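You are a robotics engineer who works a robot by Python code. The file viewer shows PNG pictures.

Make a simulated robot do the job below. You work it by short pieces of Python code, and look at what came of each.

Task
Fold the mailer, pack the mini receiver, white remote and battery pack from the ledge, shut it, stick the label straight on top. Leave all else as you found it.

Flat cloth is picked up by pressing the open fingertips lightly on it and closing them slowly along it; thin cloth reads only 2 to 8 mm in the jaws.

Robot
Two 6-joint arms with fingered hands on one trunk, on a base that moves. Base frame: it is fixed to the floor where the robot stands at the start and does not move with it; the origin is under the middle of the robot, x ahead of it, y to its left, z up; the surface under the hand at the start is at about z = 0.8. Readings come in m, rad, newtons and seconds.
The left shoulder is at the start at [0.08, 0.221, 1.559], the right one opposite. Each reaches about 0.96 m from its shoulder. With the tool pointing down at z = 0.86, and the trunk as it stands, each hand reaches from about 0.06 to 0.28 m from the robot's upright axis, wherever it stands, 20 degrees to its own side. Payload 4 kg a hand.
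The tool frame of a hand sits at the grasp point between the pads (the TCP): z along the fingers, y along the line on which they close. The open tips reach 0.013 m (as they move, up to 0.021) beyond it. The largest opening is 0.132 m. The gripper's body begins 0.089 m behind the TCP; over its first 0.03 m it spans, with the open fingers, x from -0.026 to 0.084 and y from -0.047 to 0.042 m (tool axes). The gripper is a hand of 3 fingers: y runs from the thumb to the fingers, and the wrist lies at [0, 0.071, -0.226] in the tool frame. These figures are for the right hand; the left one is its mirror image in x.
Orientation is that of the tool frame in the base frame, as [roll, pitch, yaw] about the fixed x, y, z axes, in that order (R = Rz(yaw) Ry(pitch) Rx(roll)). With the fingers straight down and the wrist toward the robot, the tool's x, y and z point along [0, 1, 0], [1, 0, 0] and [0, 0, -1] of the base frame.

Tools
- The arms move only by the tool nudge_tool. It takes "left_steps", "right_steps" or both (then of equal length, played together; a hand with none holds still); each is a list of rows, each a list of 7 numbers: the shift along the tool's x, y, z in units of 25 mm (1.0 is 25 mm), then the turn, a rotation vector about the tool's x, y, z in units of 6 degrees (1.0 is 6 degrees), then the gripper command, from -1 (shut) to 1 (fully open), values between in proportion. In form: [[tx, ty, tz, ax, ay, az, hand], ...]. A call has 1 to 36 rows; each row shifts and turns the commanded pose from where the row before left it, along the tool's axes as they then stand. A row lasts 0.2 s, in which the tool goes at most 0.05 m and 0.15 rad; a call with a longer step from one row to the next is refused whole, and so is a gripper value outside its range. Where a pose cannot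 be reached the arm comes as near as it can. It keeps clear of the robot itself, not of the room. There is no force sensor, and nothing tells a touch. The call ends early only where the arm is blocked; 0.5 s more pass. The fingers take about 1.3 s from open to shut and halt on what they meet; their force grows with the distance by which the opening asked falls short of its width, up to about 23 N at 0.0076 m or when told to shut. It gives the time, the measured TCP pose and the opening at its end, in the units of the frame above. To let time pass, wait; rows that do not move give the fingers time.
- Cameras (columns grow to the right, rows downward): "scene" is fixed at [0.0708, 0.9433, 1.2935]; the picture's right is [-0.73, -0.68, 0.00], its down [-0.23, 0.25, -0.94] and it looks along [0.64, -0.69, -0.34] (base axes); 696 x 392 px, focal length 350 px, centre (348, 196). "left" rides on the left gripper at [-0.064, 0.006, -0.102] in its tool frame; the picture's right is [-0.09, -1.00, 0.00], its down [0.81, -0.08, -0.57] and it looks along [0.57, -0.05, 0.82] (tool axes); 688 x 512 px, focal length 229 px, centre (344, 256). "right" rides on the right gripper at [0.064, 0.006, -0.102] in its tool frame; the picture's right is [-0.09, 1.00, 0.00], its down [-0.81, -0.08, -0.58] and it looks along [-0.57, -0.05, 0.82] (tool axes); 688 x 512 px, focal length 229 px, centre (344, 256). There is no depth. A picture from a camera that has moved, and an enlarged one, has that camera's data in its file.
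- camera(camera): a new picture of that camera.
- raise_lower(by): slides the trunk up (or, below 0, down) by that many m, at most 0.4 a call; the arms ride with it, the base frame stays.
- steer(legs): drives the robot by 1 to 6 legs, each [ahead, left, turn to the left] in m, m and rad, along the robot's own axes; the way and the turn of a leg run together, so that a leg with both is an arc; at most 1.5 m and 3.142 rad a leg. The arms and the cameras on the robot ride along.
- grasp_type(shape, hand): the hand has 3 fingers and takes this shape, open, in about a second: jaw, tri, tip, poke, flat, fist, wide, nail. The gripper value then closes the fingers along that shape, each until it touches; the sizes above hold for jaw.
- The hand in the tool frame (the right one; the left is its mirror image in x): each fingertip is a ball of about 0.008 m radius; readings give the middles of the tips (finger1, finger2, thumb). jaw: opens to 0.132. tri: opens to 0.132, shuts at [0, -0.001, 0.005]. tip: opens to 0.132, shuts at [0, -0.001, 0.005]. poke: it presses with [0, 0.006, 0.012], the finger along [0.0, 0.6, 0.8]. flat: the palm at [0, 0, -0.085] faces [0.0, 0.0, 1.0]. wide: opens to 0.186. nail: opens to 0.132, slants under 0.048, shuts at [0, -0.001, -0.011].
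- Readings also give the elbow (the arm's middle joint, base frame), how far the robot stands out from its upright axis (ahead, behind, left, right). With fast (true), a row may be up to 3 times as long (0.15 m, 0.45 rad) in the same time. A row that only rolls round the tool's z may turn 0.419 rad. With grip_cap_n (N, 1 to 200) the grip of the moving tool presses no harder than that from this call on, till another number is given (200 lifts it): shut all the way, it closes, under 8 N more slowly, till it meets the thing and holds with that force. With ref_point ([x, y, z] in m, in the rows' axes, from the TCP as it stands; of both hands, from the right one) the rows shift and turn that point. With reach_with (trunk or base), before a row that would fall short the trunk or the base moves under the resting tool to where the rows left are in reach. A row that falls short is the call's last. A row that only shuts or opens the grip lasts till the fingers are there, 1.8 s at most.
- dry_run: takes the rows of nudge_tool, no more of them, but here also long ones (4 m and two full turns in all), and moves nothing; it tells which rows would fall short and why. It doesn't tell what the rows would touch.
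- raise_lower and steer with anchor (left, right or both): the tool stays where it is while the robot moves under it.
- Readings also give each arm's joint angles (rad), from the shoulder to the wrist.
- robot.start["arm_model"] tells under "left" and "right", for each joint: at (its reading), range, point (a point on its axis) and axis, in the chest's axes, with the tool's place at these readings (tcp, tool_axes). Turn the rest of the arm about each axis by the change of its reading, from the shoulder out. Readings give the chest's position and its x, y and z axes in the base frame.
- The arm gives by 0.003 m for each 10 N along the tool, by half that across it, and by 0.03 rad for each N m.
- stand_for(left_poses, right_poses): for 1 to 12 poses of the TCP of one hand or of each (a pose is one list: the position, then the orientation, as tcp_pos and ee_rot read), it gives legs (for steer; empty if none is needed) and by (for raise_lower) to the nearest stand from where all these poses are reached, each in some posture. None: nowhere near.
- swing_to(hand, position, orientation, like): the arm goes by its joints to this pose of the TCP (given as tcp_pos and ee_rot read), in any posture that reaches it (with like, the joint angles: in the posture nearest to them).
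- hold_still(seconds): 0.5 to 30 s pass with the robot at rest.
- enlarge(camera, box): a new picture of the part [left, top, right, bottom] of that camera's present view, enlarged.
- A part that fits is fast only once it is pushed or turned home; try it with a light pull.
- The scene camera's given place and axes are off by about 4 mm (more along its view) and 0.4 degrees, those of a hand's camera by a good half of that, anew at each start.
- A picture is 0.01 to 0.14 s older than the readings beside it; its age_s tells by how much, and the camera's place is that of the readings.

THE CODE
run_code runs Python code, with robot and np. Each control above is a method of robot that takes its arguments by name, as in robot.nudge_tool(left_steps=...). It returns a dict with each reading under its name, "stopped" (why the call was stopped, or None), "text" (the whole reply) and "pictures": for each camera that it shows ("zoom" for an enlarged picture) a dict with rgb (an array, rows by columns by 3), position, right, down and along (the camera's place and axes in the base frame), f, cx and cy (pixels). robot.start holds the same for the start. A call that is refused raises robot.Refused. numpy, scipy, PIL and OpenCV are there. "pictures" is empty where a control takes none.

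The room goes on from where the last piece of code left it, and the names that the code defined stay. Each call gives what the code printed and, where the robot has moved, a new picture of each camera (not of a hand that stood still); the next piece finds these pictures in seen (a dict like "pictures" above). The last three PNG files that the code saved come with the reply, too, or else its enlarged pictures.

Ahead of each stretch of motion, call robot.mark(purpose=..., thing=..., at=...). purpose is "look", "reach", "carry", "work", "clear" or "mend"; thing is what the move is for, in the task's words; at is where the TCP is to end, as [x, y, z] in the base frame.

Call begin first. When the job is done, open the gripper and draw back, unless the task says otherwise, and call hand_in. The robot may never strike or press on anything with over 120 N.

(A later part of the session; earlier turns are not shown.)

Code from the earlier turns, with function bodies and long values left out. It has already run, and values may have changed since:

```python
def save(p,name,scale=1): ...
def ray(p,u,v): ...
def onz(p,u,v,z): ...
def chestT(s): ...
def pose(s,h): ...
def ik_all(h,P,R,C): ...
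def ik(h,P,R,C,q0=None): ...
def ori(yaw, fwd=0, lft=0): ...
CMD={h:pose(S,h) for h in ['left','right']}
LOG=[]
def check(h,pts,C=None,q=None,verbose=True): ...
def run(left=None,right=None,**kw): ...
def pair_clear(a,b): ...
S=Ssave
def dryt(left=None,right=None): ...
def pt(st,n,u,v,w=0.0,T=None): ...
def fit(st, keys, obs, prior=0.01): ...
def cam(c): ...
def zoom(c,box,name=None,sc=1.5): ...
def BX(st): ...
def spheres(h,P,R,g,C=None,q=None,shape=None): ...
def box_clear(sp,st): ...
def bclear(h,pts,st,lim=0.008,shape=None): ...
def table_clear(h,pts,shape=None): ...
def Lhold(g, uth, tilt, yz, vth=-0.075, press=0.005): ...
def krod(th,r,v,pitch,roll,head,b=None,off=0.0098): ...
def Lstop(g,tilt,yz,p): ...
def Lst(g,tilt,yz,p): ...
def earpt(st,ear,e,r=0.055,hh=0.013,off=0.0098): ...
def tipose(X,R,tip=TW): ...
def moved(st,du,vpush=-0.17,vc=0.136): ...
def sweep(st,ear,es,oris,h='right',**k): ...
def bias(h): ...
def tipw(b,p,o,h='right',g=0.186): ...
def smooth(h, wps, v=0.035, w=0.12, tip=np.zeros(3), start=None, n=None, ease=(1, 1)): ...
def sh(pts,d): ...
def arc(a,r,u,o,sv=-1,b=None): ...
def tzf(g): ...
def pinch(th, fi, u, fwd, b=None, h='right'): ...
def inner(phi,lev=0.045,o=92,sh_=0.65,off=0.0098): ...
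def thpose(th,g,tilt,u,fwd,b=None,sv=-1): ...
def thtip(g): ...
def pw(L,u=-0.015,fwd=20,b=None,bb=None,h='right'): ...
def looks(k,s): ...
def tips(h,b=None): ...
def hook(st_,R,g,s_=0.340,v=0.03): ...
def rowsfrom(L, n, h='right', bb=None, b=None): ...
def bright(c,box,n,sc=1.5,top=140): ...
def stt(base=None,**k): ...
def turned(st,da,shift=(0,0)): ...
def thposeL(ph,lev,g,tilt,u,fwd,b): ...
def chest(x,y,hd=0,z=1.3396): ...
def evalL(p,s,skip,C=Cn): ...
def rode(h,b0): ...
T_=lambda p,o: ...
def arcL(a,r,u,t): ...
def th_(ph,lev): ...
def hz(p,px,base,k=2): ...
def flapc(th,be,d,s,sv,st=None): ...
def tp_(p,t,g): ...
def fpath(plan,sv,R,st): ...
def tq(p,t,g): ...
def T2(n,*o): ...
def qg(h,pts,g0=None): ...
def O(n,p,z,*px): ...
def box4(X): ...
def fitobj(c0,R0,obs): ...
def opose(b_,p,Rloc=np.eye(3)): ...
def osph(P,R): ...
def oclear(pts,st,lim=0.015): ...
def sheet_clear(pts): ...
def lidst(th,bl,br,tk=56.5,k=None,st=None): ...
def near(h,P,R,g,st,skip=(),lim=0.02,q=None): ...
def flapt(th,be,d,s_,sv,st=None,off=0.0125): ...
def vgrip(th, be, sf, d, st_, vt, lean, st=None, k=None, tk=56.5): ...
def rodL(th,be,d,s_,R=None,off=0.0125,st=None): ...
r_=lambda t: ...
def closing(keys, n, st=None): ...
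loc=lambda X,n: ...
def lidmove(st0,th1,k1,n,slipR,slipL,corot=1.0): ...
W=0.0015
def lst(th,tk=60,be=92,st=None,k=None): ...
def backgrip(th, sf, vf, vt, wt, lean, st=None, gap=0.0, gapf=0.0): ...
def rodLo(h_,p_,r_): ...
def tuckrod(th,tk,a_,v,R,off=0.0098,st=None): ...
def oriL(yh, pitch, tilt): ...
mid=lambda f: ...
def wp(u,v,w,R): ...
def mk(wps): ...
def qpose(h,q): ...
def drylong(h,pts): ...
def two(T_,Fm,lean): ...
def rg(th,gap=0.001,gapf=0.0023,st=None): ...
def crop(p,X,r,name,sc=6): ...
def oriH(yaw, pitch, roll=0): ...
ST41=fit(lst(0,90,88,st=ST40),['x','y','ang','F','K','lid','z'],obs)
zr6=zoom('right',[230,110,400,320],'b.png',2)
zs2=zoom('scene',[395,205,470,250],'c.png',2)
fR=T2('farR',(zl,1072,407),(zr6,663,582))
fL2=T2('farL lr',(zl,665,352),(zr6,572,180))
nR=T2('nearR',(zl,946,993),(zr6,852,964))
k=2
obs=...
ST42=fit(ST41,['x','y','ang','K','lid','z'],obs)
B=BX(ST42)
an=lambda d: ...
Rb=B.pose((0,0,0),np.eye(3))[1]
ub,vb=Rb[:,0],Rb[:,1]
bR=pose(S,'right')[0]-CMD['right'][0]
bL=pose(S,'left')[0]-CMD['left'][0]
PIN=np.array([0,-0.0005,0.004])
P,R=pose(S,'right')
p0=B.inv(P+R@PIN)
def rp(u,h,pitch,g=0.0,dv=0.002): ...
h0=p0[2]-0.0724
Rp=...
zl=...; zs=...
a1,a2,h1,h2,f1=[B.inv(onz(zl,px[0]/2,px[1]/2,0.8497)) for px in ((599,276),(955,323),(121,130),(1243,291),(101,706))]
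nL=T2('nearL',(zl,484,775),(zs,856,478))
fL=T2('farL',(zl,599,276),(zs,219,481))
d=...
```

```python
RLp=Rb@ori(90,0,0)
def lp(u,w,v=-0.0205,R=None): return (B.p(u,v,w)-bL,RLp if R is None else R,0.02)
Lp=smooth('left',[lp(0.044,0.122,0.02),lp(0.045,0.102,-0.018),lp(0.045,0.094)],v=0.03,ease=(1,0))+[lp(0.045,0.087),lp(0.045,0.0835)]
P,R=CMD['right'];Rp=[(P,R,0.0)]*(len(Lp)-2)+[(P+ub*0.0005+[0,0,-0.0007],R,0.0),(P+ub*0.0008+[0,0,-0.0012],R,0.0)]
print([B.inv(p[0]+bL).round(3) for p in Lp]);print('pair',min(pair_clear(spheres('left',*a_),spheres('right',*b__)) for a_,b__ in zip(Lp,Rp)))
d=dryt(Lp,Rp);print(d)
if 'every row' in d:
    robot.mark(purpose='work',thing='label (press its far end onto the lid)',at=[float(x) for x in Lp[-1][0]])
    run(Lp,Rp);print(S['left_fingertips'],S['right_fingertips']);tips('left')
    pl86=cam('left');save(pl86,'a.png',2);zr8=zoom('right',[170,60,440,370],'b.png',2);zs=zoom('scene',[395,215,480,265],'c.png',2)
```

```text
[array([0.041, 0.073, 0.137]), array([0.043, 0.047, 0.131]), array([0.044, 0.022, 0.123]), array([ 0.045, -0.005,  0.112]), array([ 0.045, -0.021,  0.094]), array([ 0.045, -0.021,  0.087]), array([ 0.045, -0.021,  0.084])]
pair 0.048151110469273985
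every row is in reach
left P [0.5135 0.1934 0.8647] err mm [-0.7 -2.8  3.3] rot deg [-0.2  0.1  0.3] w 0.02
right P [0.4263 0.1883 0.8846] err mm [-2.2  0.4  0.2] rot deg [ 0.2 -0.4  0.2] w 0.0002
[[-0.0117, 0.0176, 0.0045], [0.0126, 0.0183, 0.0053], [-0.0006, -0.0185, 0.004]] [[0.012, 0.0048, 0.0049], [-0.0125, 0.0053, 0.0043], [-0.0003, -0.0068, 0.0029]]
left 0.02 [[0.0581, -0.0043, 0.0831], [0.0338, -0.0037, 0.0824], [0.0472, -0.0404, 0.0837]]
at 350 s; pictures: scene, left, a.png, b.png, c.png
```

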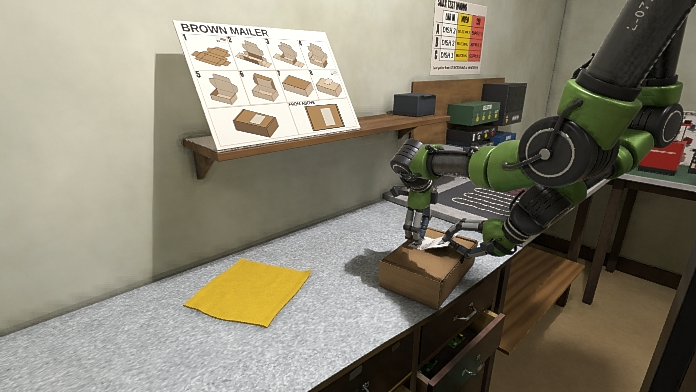

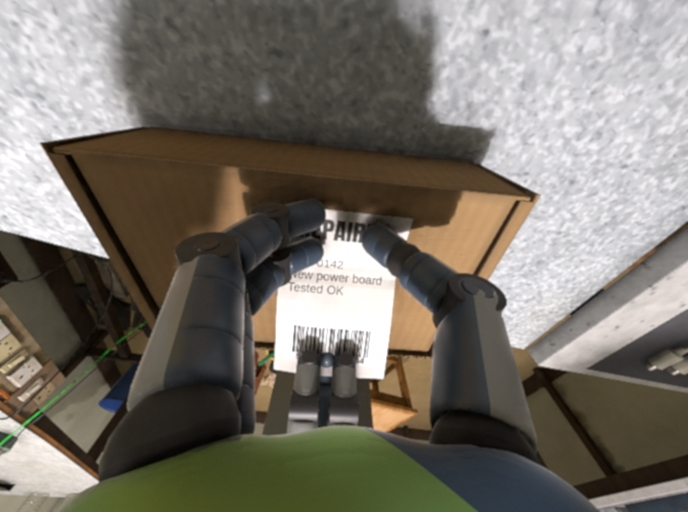

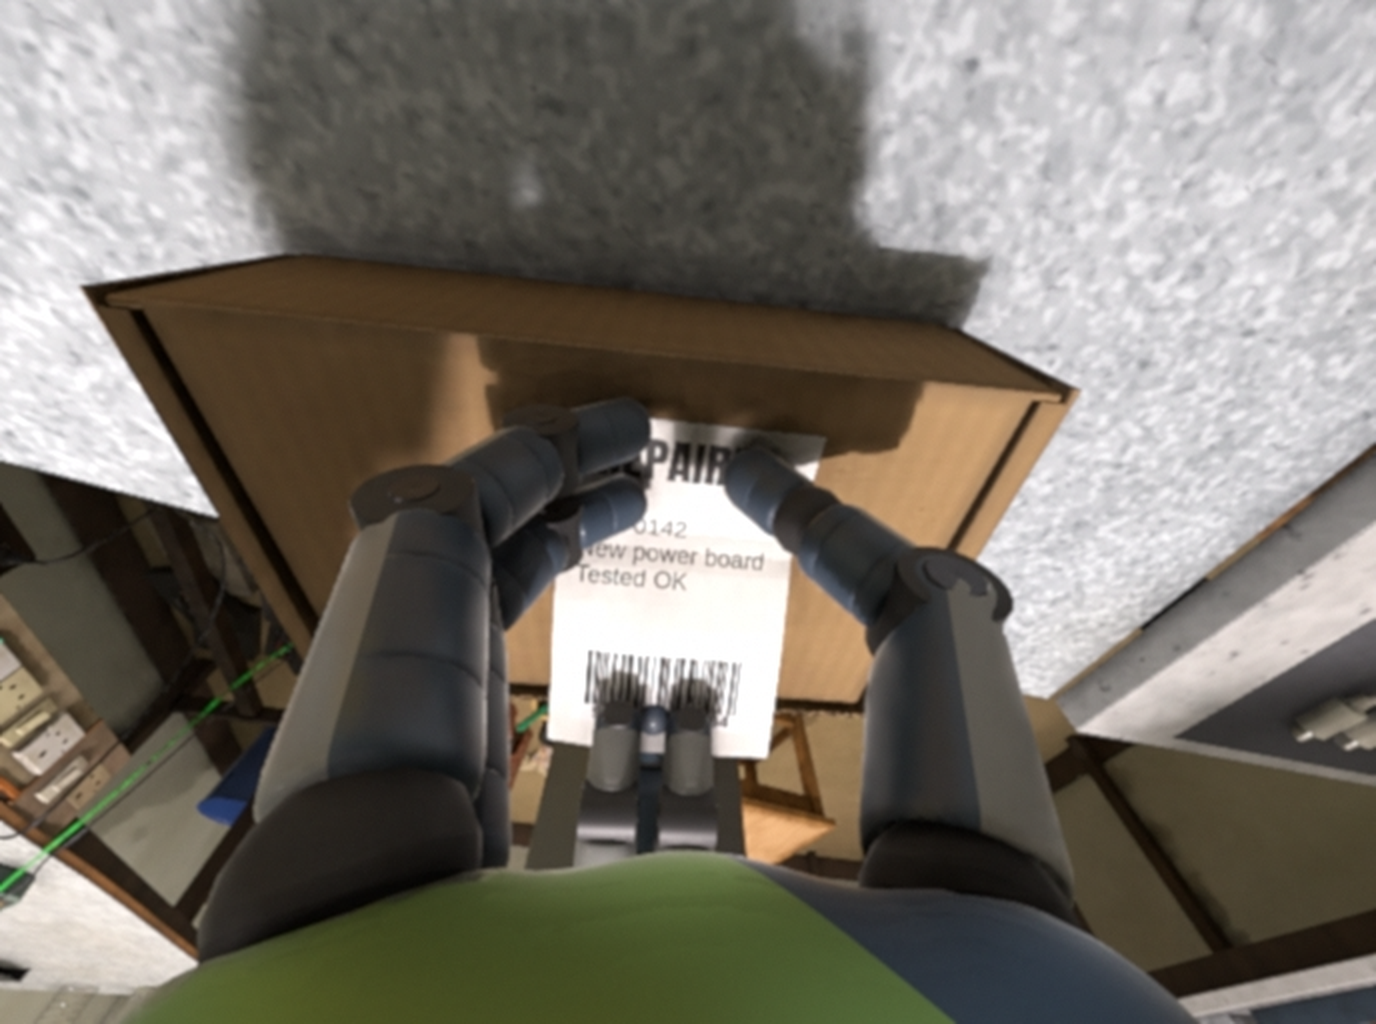

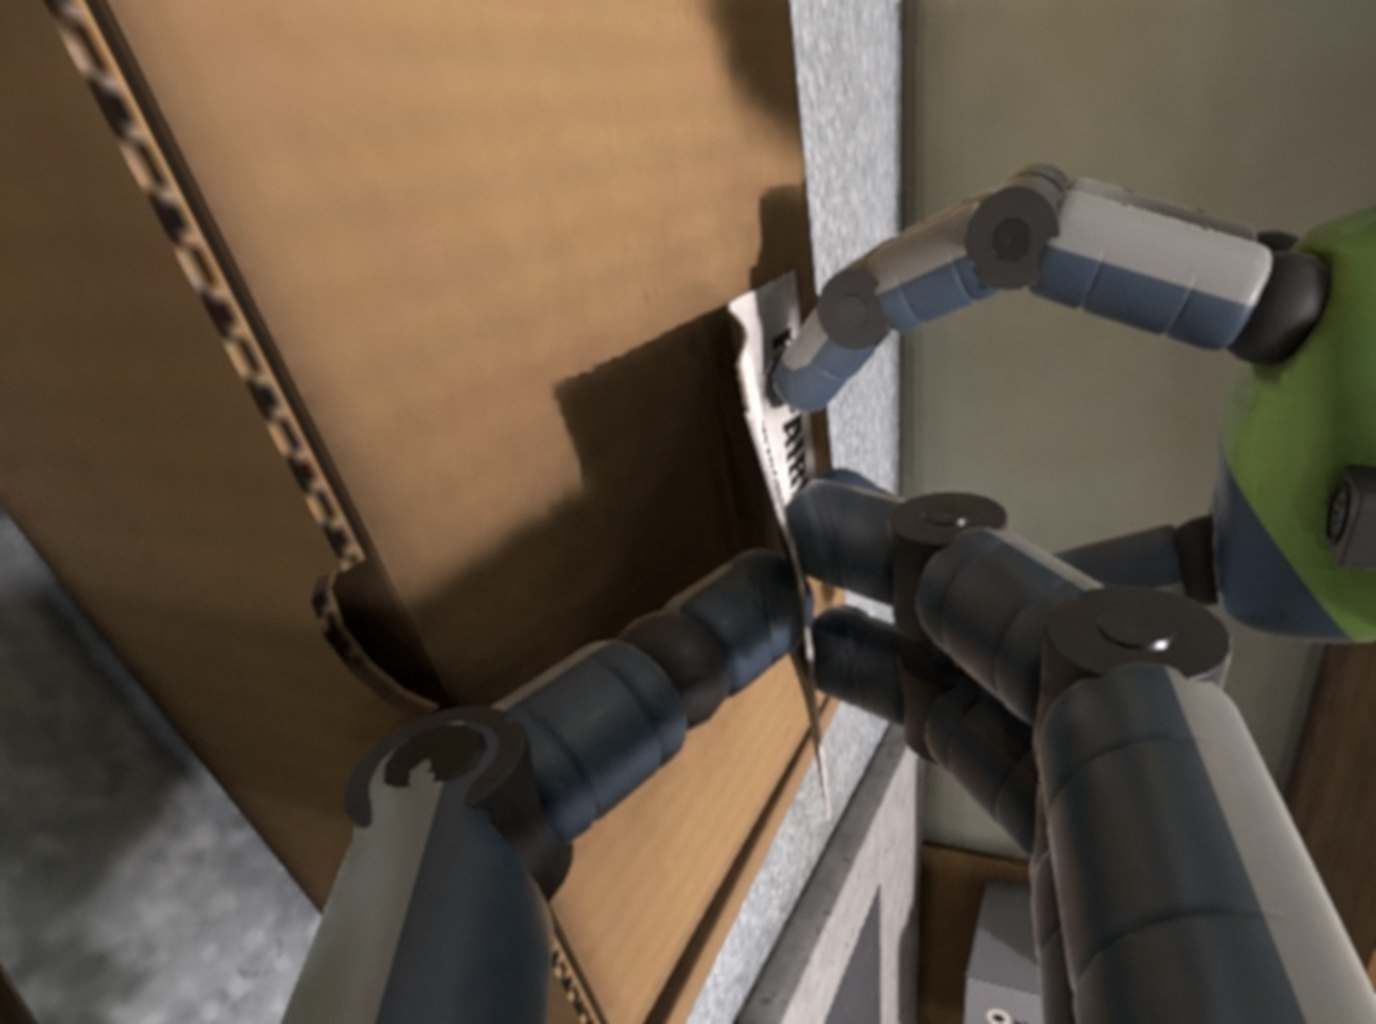

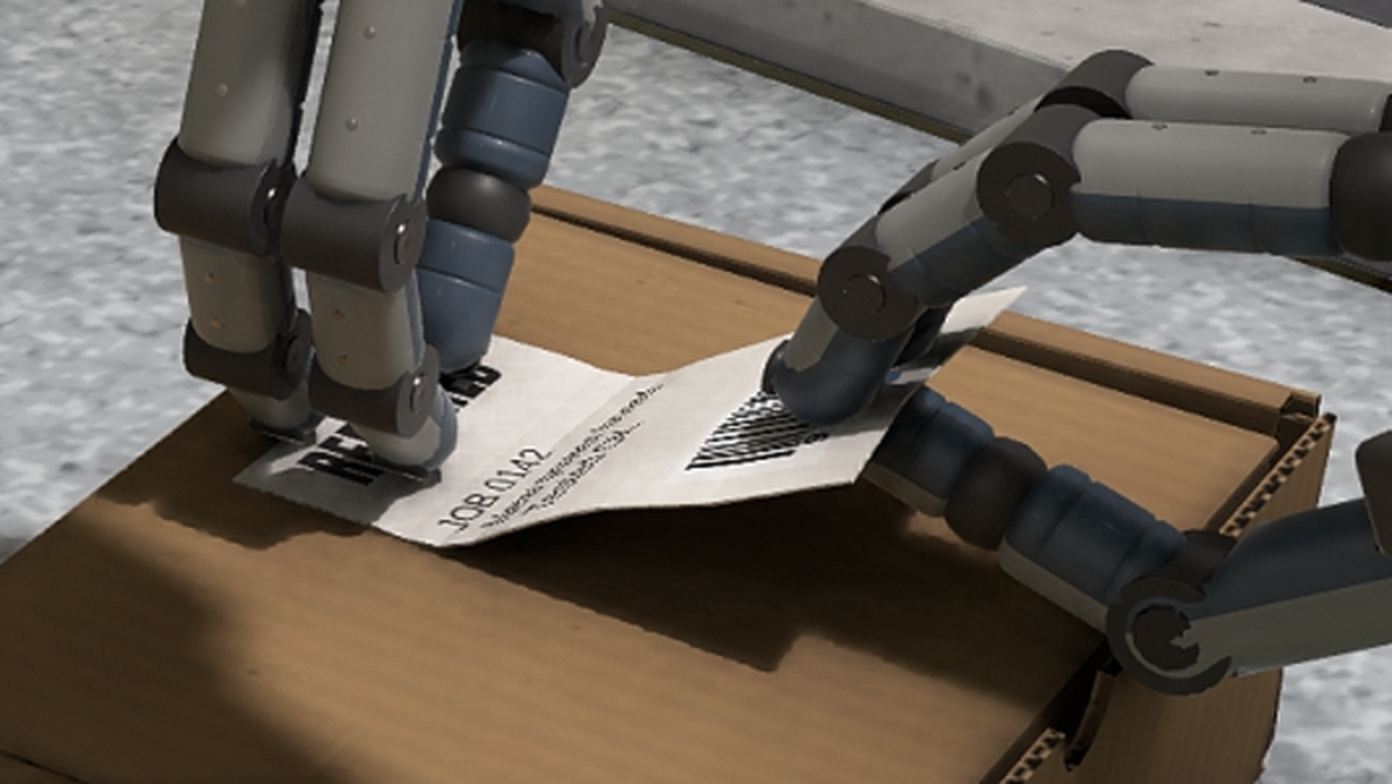

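```python
a2,a3,h1,h2=[B.inv(onz(pl86,px[0]/2,px[1]/2,0.8497)) for px in ((826,436),(655,419),(141,311),(1033,402))];print(a2.round(4),'edge',an(a3-a2)-90,'hinge',an(h1-h2)-90,h1.round(4),h2.round(4))
bR=pose(S,'right')[0]-CMD['right'][0];P,R=CMD['right'];z_=np.array([0,0,1.]);g=0.014
Rbr=oriH(6,28);Pb=B.p(-0.10,-0.032,0.040)
for _ in range(3):
    sp_=spheres('right',Pb,Rbr,g);dd=box_clear(sp_,ST42)['F'][0];Pb=Pb+ub*(dd-0.0003)
print(B.inv(Pb))
Rp=[(P-ub*0.0015+z_*0.003,R,g),(P-ub*0.008+z_*0.0045,R,g)]
Rp+=smooth('right',[(P-ub*0.035+z_*0.003,oriH(6,21),g),(P-ub*0.064-vb*0.004-z_*0.018,oriH(6,24),g),(Pb-bR-ub*0.008+z_*0.008,Rbr,g),(Pb-bR,Rbr,g)],start=Rp[-1],v=0.02,ease=(0,1))
for p in Rp: print(B.inv(p[0]+bR).round(3),near('right',p[0]+bR,p[1],g,ST42,lim=0.008))
table_clear('right',sh(Rp,bR));check('right',Rp);d=dryt(None,Rp);print(d)
```

```text
[ 0.0561 -0.0596  0.0727] edge -0.42872480120018963 hinge -0.0921956975298599 [0.0719 0.1126 0.0727] [ 0.0716 -0.1129  0.0727]
[-0.106 -0.032  0.04 ]
[-0.042 -0.018  0.111] {'F': (-2, 29), 'lid': (6, 29), 'tuck': (6, 29)}
[-0.049 -0.018  0.112] {'F': (4, 29)}
[-0.067 -0.018  0.111] {}
[-0.085 -0.018  0.108] {}
[-0.1   -0.02   0.096] {'F': (8, 33)}
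[-0.108 -0.024  0.082] {}
[-0.112 -0.03   0.063] {'F': (5, 24)}
[-0.114 -0.032  0.046] {'F': (7, 24)}
[-0.106 -0.032  0.04 ] {'F': (0, 24), 'tuck': (6, 24)}
right table clear 19mm row8 sph33
right rows 9 min margin 0.65 at 8 max dq 0.06 q end [-1.15 -0.31  0.    1.43 -0.42 -1.02  1.42]
every row is in reach
at 350 s; pictures: scene
```

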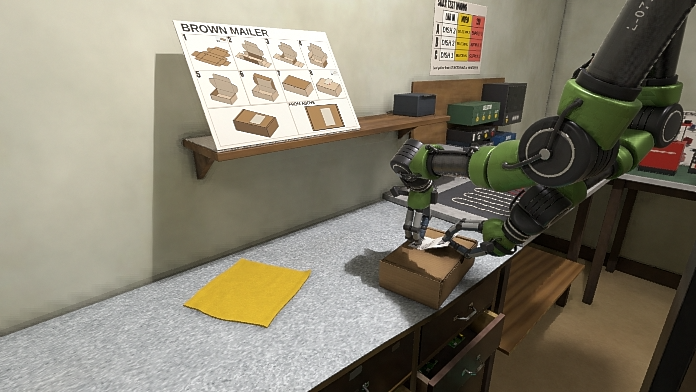

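```python
Rp[0]=(P-ub*0.001+z_*0.004,R,g);Rp[1]=(P-ub*0.007+z_*0.0055,R,g)
robot.mark(purpose='clear',thing='label (let go of its near end, then brace the mailer)',at=[float(x) for x in Rp[-1][0]])
run(None,Rp);tips('right');tips('left')
pl87=cam('left');save(pl87,'a.png',2);pr87=cam('right');save(pr87,'b.png',1.5);zs=zoom('scene',[395,220,485,275],'c.png',2)
```

```text
right P [0.3625 0.1689 0.8174] err mm [-2.5  1.9  0.6] rot deg [ 0.2 -0.6  0.1] w 0.0132
right 0.0132 [[-0.0959, -0.0189, 0.0493], [-0.0951, -0.0426, 0.0505], [-0.1097, -0.0309, 0.0256]]
left 0.0192 [[0.0566, -0.0038, 0.0827], [0.0328, -0.0027, 0.0829], [0.0461, -0.0394, 0.0845]]
at 352 s; pictures: scene, right, a.png, b.png, c.png
```

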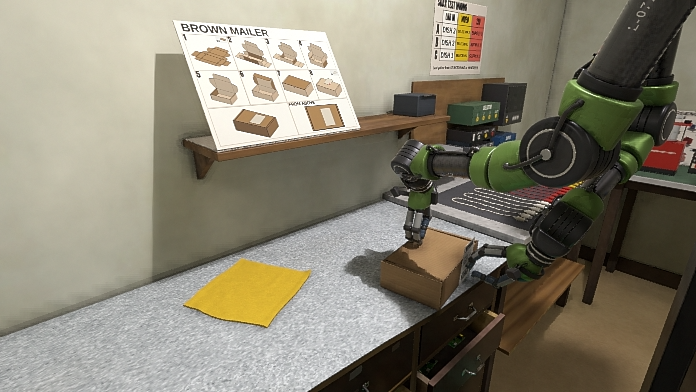

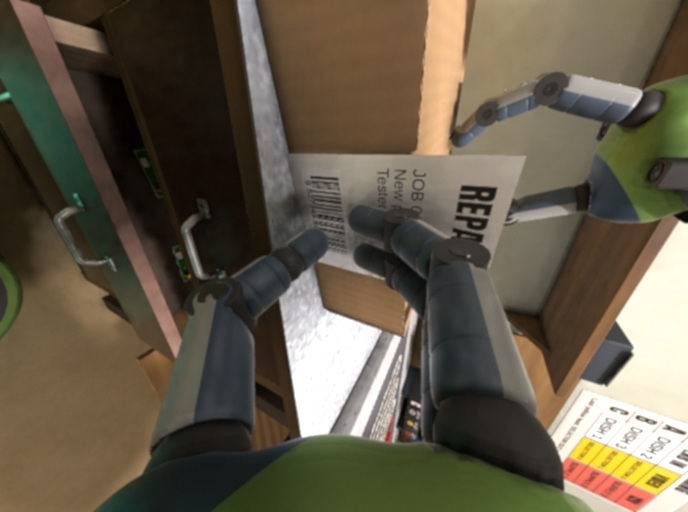

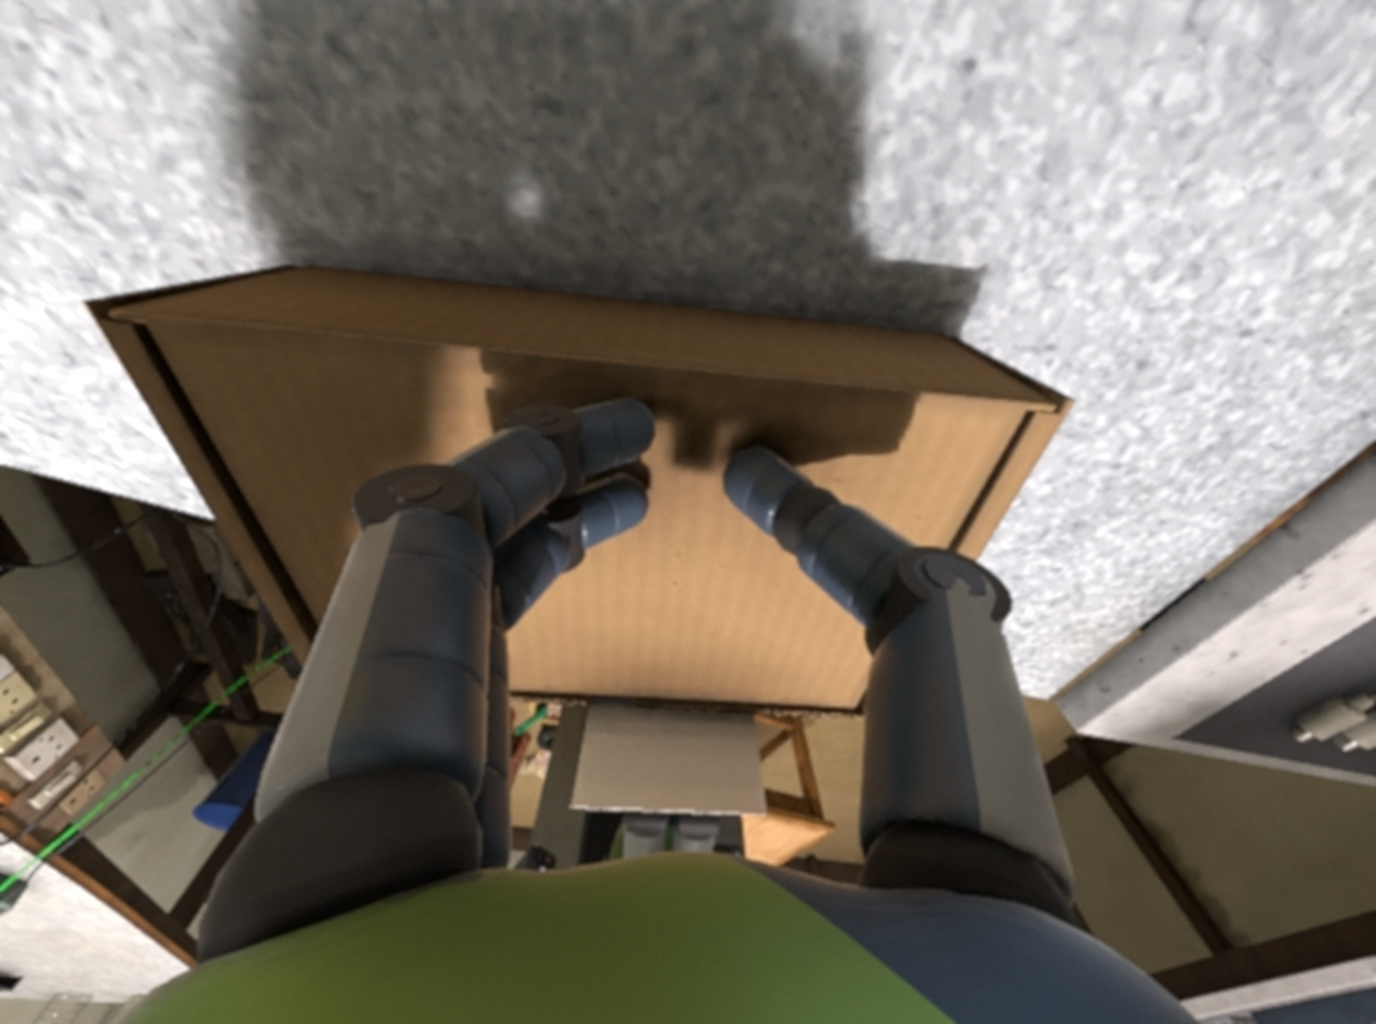

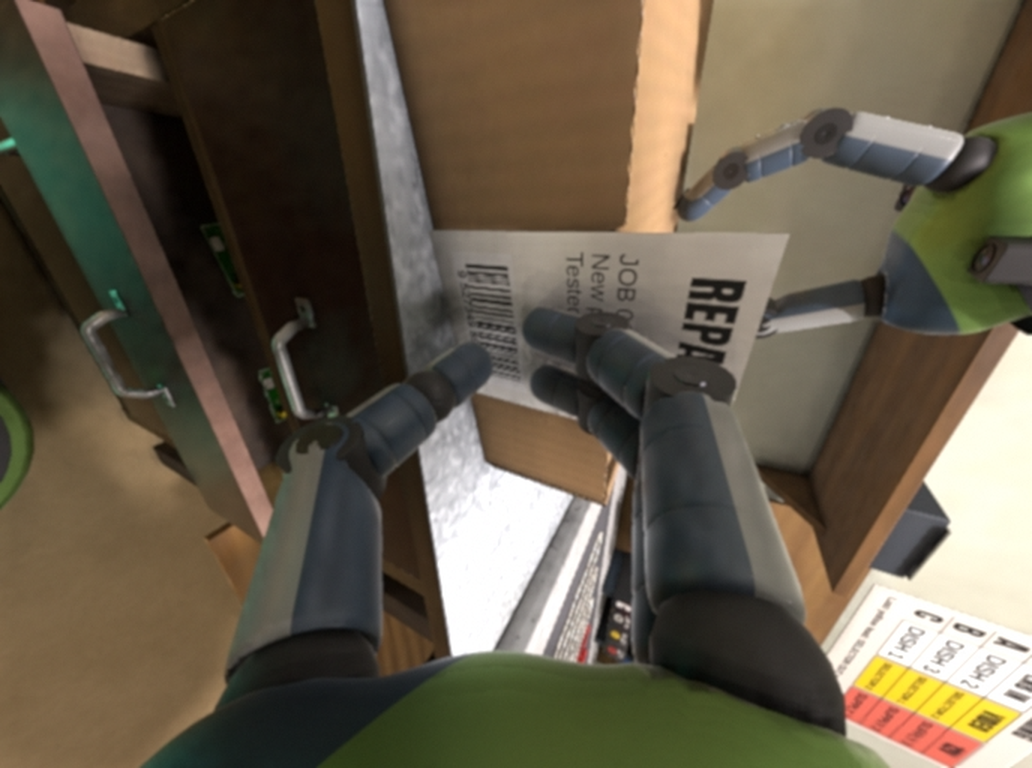

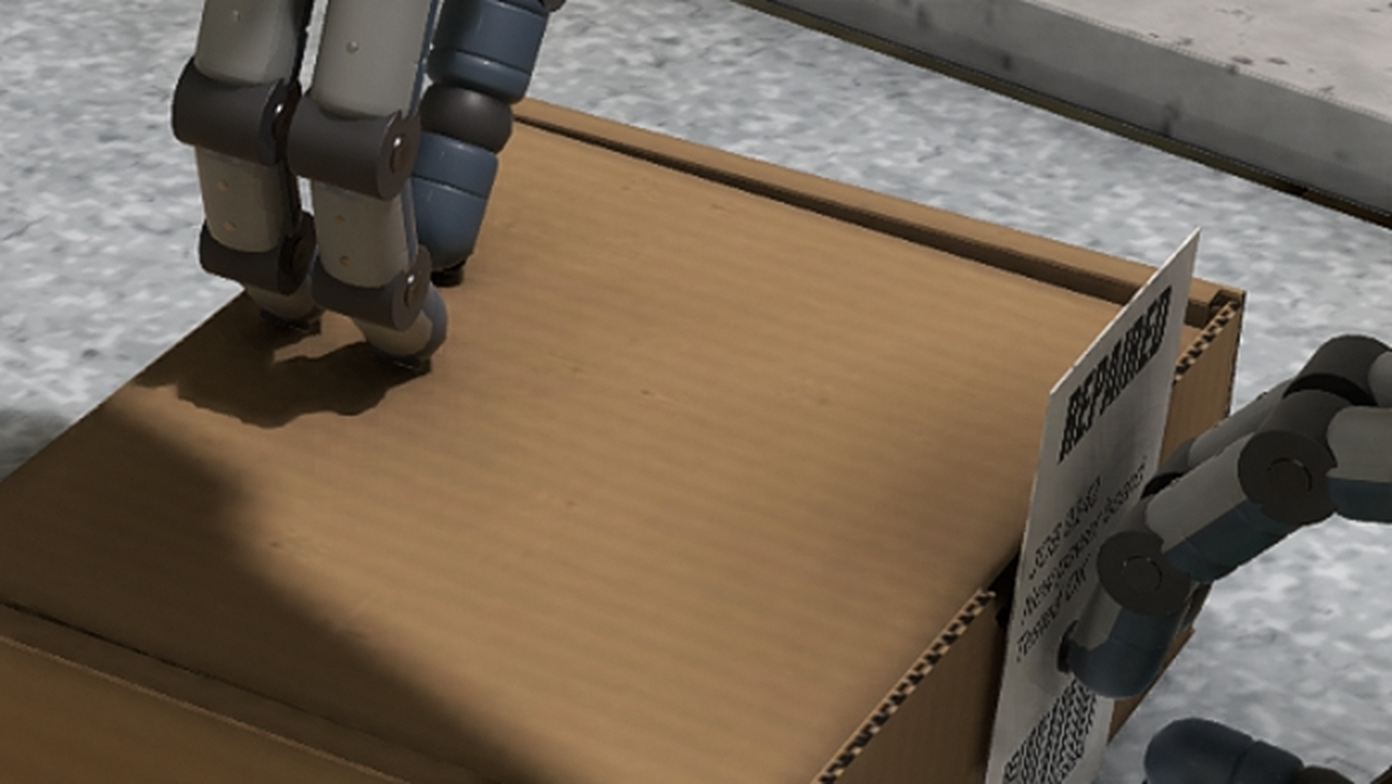

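```python
zs=zoom('scene',[445,232,505,292],'a.png',2);zr=bright('right',[230,120,540,330],'b.png',2,200);zl=bright('left',[260,320,420,440],'c.png',1.5,220)
print(S['right_fingertips'],S['left_fingertips']);print(LOG[-1][:600])
```

```text
[[0.0116, 0.0126, 0.0051], [-0.0121, 0.0141, 0.0052], [-0.0004, -0.0147, 0.0037]] [[-0.0112, 0.0171, 0.0056], [0.0126, 0.0183, 0.0053], [-0.0006, -0.0185, 0.004]]
clock: 352.3
left_tcp_pos: [0.5123, 0.1943, 0.8654]
left_ee_rot: [-3.134, 0.003, -3.032]
left_gripper_width: 0.0192
left_shape: wide
left_fingertips: [[-0.0112, 0.0171, 0.0056], [0.0126, 0.0183, 0.0053], [-0.0006, -0.0185, 0.004]]
left_joint angles: [-0.436, 0.202, 0.0, 1.223, 0.696, -1.218, 1.763]
left_elbow: [0.1817, 0.3507, 1.1788]
right_tcp_pos: [0.3625, 0.1689, 0.8174]
right_ee_rot: [2.048, -0.002, 1.677]
right_gripper_width: 0.0132
right_shape: wide
right_fingertips: [[0.0116, 0.0126, 0.0051], [-0.0121, 0.0141, 0.0052], [-0.0004, -0.0147, 0.0037]]
right_joint angles: [-1.178, -0.318, 0.0
at 352 s; pictures: a.png, b.png, c.png
```

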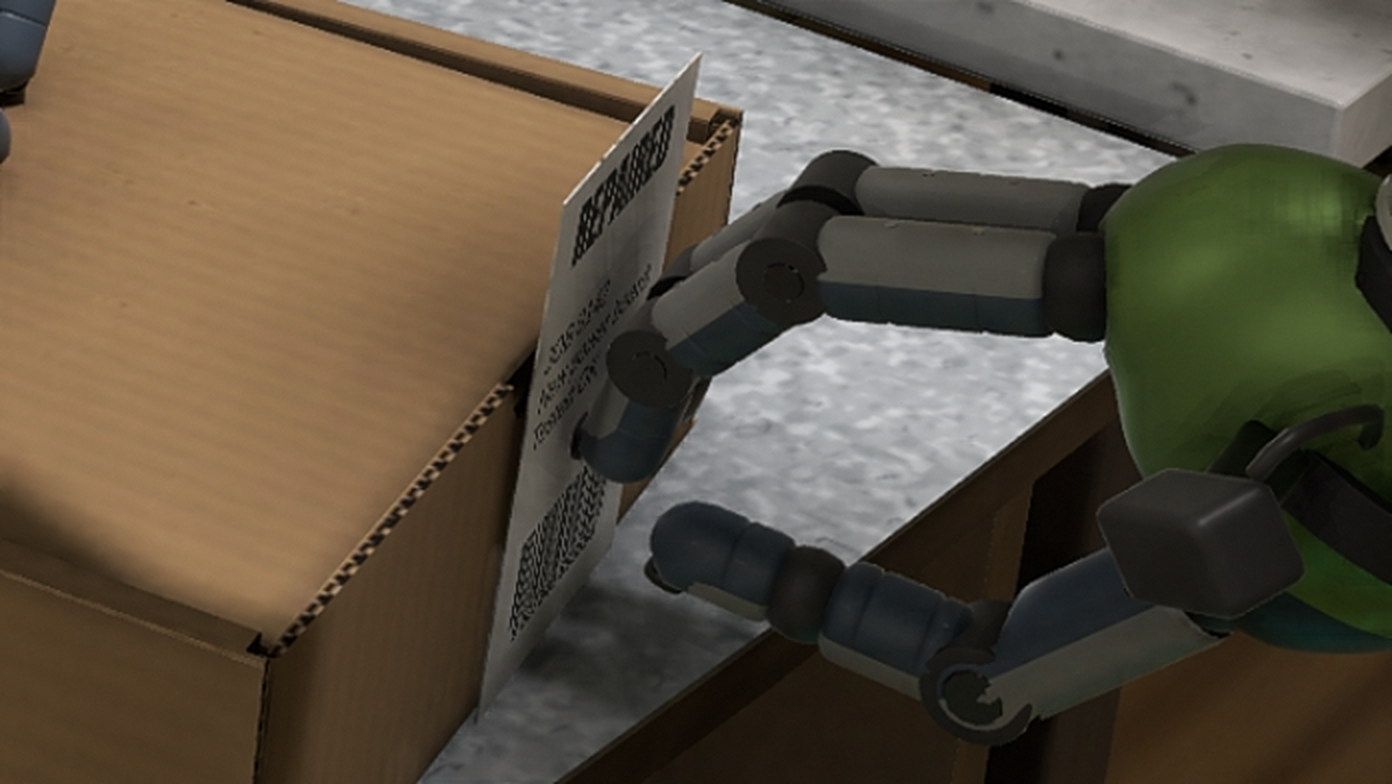

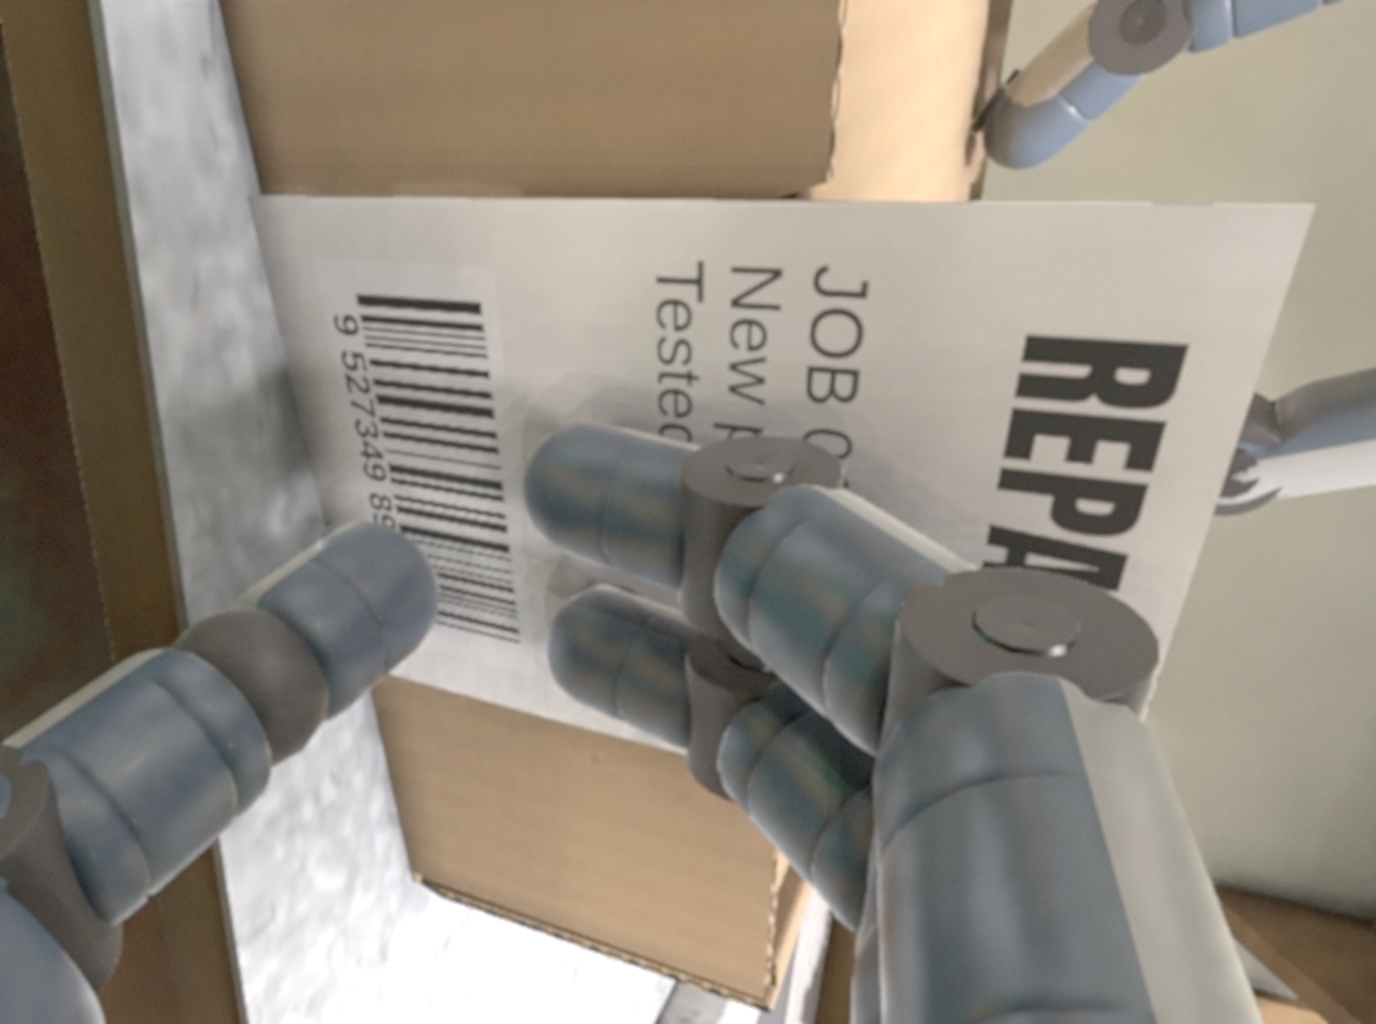

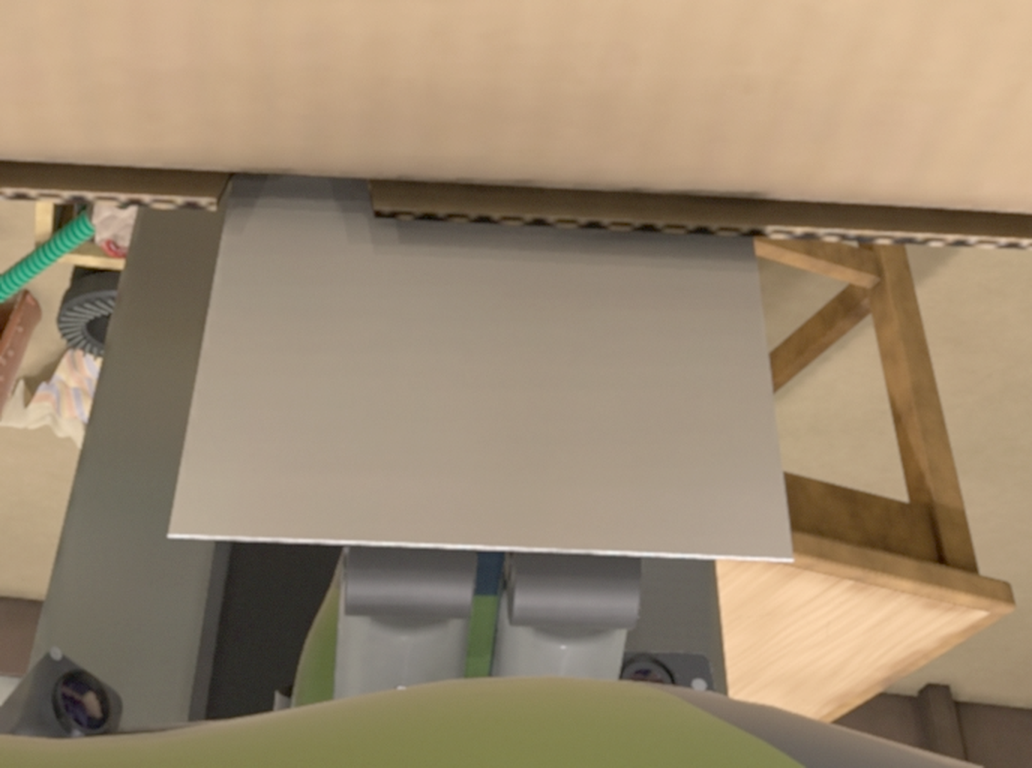

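```python
zs87=zs;zr87=zr;zl87=zl;k=2
obs=[(pl87,k,'lid',(0.1495,0.112,-W),(146,325)),(pl87,k,'lid',(0.1495,-0.112,-W),(1027,412)),(pl87,k,'oL',(0.077,0.196,-W),(85,302)),(pl87,k,'oR',(0.077,-0.196,-W),(1074,402)),(pl87,k,'oL',(0.077,0.123,-W),(290,265)),(pl87,k,'oR',(0.077,-0.123,-W),(958,337)),(zl87,1.5,'F',((-0.1495,-0.1195,0),(-0.1495,-0.02,0)),(900,238)),(zl87,1.5,'F',((-0.1495,0.1195,0),(-0.1495,0.02,0)),(100,200)),
(zs87,k,'oL',(-0.077,0.196,-W),(262,660)),(zs87,k,'oR',(-0.077,-0.196,-W),(742,112)),(zs87,k,'F',(-0.1495,0.1195,0),(277,652)),(zs87,k,'F',(-0.1495,0.0105,0),(508,384)),(zs87,k,'lid',(0.298,0.112,-W),(272,632)),(zr87,k,'F',(-0.1495,-0.1195,-W),(768,1006)),(zr87,k,'oR',(-0.077,-0.123,-W),(416,881))]
ST43=fit(ST42,['x','y','ang','F','K','lid'],obs);B=BX(ST43);print('theta',180-ST43['K']-ST43['lid']);Rb=B.pose((0,0,0),np.eye(3))[1];ub,vb=Rb[:,0],Rb[:,1]
tL=T2('topL',(zs87,564,203),(zr87,1314,204),(zl87,168/1.5*2,536/1.5*2));tR=T2('topR',(zs87,698,53),(zl87,793/1.5*2,559/1.5*2));bLc=T2('botL',(zs87,476,720),(zr87,249,197))
print(B.inv(tL).round(4),B.inv(tR).round(4),B.inv(bLc).round(4),'wall top',B.inv(pt(ST43,'F',-0.1495,-0.03,-W)).round(4))
tips('right');P,R=pose(S,'right');spR=spheres('right',P,R,0.0132);print(np.c_[[B.inv(x[:3]) for x in spR[:34]],spR[:34,3]].round(3)[[0,1,2,3,4,7,9,11,14,25,27,29]])
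C=chestT(S);qL=np.array(S['left_joint angles']);top=(tL+tR)/2
for lean in (-10,0,10,20):
    R=Rb@ori(0,-lean,0);Pp=top-np.array([0,0,0.011])-R@PIN
    for g_ in (0.016,):
        q,m=ik('left',Pp,R,C,qL);print(lean,q.round(2),'m%.2f'%m,'pair %.4f'%pair_clear(spheres('left',Pp,R,g_),spR),near('left',Pp,R,g_,ST43,lim=0.015))
```

```text
{'x': 0.4611, 'y': 0.2087, 'ang': 5.9, 'F': 89.4, 'K': 92.4, 'lid': 88.8} res mm [0.8 1.1 0.8 1.2 2.8 5.3 0.8 1.  0.4 0.3 0.6 0.7 1.2 2.  3.8]
theta -1.2291565857445335
topL [0.3768 0.2112 0.8881] [0.4 1.7 1.8]
topR [0.3853 0.1348 0.8879] [0.9 0.9]
botL [0.3811 0.2128 0.7753] [0.3 0.3]
[-0.0836  0.0112  0.1111] [-0.0829 -0.0658  0.1109] [-0.0791  0.0123 -0.0017] wall top [-0.0787 -0.03    0.0712]
right 0.0132 [[-0.0918, -0.0179, 0.0493], [-0.091, -0.0416, 0.0505], [-0.1056, -0.0299, 0.0256]]
[[-0.27  -0.031  0.207  0.052]
 [-0.249 -0.03   0.156  0.04 ]
 [-0.204 -0.03   0.109  0.033]
 [-0.217 -0.03   0.084  0.033]
 [-0.201  0.038  0.098  0.021]
 [-0.091 -0.017  0.052  0.008]
 [-0.101 -0.018  0.068  0.01 ]
 [-0.116 -0.018  0.098  0.012]
 [-0.171 -0.018  0.108  0.013]
 [-0.105 -0.029  0.025  0.008]
 [-0.124 -0.03   0.024  0.01 ]
 [-0.153 -0.03   0.017  0.012]]
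-10 [-0.71  0.05  0.    1.49  0.33 -1.95  0.7 ] m0.06 pair -0.0036 {}
0 [-0.66  0.15  0.    1.34  0.42 -2.06  0.67] m-0.05 pair -0.0012 {}
10 [-0.61  0.26  0.    1.14  0.49 -2.14  0.65] m-0.14 pair 0.0003 {'F': (15, 15), 'lid': (14, 15)}
20 [-0.57  0.39  0.    0.87  0.54 -2.19  0.6 ] m-0.18 pair 0.0015 {'F': (11, 15), 'lid': (12, 15), 'tuck': (13, 15)}
at 352 s; pictures: none, as the robot has not moved
```

```python
bR=pose(S,'right')[0]-CMD['right'][0];qR=np.array(S['right_joint angles'])
def fence(pitch,uf,wf,g,v=-0.030):
    R=oriH(5.9,pitch);return (B.p(uf,v,wf)-R@np.array([0,g/2+0.0075,0.005]),R,g)
STf=stt(ST43,F=85.5)
for pitch,wf in ((15,0.040),(10,0.042),(20,0.036)):
    f=fence(pitch,-0.0945,wf,0.004);spR=spheres('right',*f);print(pitch,near('right',*f,STf,lim=0.008));table_clear('right',[f]);print('  ',drylong('right',[(f[0]-bR,f[1],f[2])]))
    for lean in (0,10,20):
        R=Rb@ori(180,-lean,0);Pp=B.p(-0.089,-0.027,0.099)-R@PIN
        print('   lean',lean,[(q.round(2),round(m,2)) for q,m in ik_all('left',Pp,R,C) if q[5]<0],'pair %.4f'%pair_clear(spheres('left',Pp,R,0.02,q=np.array([-0.6,0,0,1.5,0.2,-1.4,-2.4])),spR),near('left',Pp,R,0.02,STf,lim=0.015))
for lean,u,h in ((20,0.02,0.055),(30,0.03,0.045),(40,0.035,0.04)):
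    R=Rb@ori(180,-lean,0);Pp=B.p(u,-0.02,0.072+h)-R@PIN;print('lay',lean,[(q.round(2),round(m,2)) for q,m in ik_all('left',Pp,R,C) if q[5]<0])
```

```text
15 {'F': (1, 24), 'tuck': (6, 24)}
right table clear 13mm row0 sph26
   every row is in reach
   lean 0 [(array([-0.92, -0.16,  0.  ,  1.68, -0.57, -1.09, -2.14]), np.float64(0.87))] pair 0.0055 {}
   lean 10 [(array([-0.83, -0.09,  0.  ,  1.63, -0.38, -1.18, -2.3 ]), np.float64(0.7))] pair 0.0058 {'F': (14, 33), 'lid': (13, 33), 'tuck': (14, 33)}
   lean 20 [(array([-0.75, -0.01,  0.  ,  1.55, -0.22, -1.28, -2.42]), np.float64(0.58))] pair 0.0075 {'F': (10, 33), 'lid': (10, 33), 'tuck': (10, 33)}
10 {'F': (1, 24), 'tuck': (6, 24)}
right table clear 9mm row0 sph27
   every row is in reach
   lean 0 [(array([-0.92, -0.16,  0.  ,  1.68, -0.57, -1.09, -2.14]), np.float64(0.87))] pair 0.0091 {}
   lean 10 [(array([-0.83, -0.09,  0.  ,  1.63, -0.38, -1.18, -2.3 ]), np.float64(0.7))] pair 0.0092 {'F': (14, 33), 'lid': (13, 33), 'tuck': (14, 33)}
   lean 20 [(array([-0.75, -0.01,  0.  ,  1.55, -0.22, -1.28, -2.42]), np.float64(0.58))] pair 0.0108 {'F': (10, 33), 'lid': (10, 33), 'tuck': (10, 33)}
20 {'F': (1, 24), 'tuck': (6, 24)}
right table clear 11mm row0 sph26
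   every row is in reach
   lean 0 [(array([-0.92, -0.16,  0.  ,  1.68, -0.57, -1.09, -2.14]), np.float64(0.87))] pair 0.0027 {}
   lean 10 [(array([-0.83, -0.09,  0.  ,  1.63, -0.38, -1.18, -2.3 ]), np.float64(0.7))] pair 0.0036 {'F': (14, 33), 'lid': (13, 33), 'tuck': (14, 33)}
   lean 20 [(array([-0.75, -0.01,  0.  ,  1.55, -0.22, -1.28, -2.42]), np.float64(0.58))] pair 0.0061 {'F': (10, 33), 'lid': (10, 33), 'tuck': (10, 33)}
lay 20 [(array([-0.59,  0.23,  0.  ,  1.34, -0.18, -1.27, -2.59]), np.float64(0.41))]
lay 30 [(array([-0.54,  0.38,  0.  ,  1.08, -0.08, -1.31, -2.66]), np.float64(0.34))]
lay 40 [(array([-0.5 ,  0.56,  0.  ,  0.74,  0.  , -1.3 , -2.71]), np.float64(0.12))]
at 352 s; pictures: scene
```

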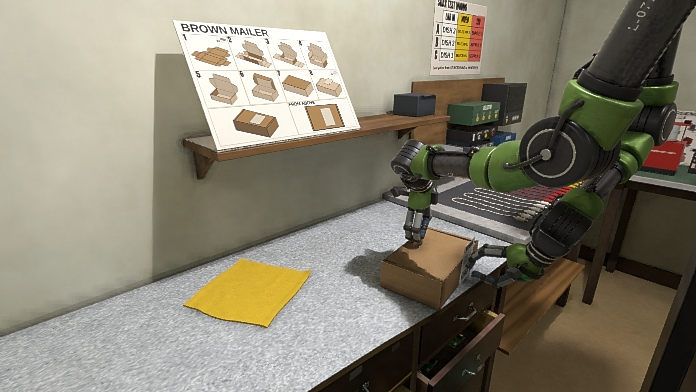

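```python
P,R=CMD['right']
fs=[fence(27,-0.0950,0.0505,0.014),fence(22,-0.0953,0.047,0.008),fence(16,-0.0953,0.043,0.003),fence(11,-0.0953,0.040,0.003),fence(9,-0.0953,0.039,0.003)]
print(B.inv(P+bR).round(4),[B.inv(f[0]).round(4) for f in fs]);table_clear('right',fs);bclear('right',fs,STf,0.008)
Rp=sh(fs,-bR);d=dryt(None,Rp);print(d)
if 'every row' in d:
    robot.mark(purpose='mend',thing='label (keep it from falling, make room to re-grasp it)',at=[float(x) for x in Rp[-1][0]])
    run(None,Rp);tips('right')
    zs=zoom('scene',[445,232,505,292],'a.png',2);zr=bright('right',[230,120,560,340],'b.png',2,200);zl=bright('left',[260,320,420,440],'c.png',1.5,220)
```

```text
[-0.1021 -0.0295  0.0404] [array([-0.106 , -0.03  ,  0.0399]), array([-0.1042, -0.03  ,  0.0382]), array([-0.1026, -0.03  ,  0.0357]), array([-0.1019, -0.03  ,  0.0321]), array([-0.1016, -0.03  ,  0.0309])]
right table clear 7mm row4 sph27
right near: {'F': '1mm row0 sph24', 'tuck': '7mm row0 sph24'}
every row is in reach
right P [0.3631 0.168  0.8076] err mm [-2.4  1.4  0.3] rot deg [ 0.1 -0.2  0.1] w 0.0
right 0.0 [[-0.0974, -0.0188, 0.033], [-0.098, -0.0425, 0.0334], [-0.0998, -0.0312, 0.0263]]
at 354 s; pictures: scene, right, left, a.png, b.png, c.png
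```

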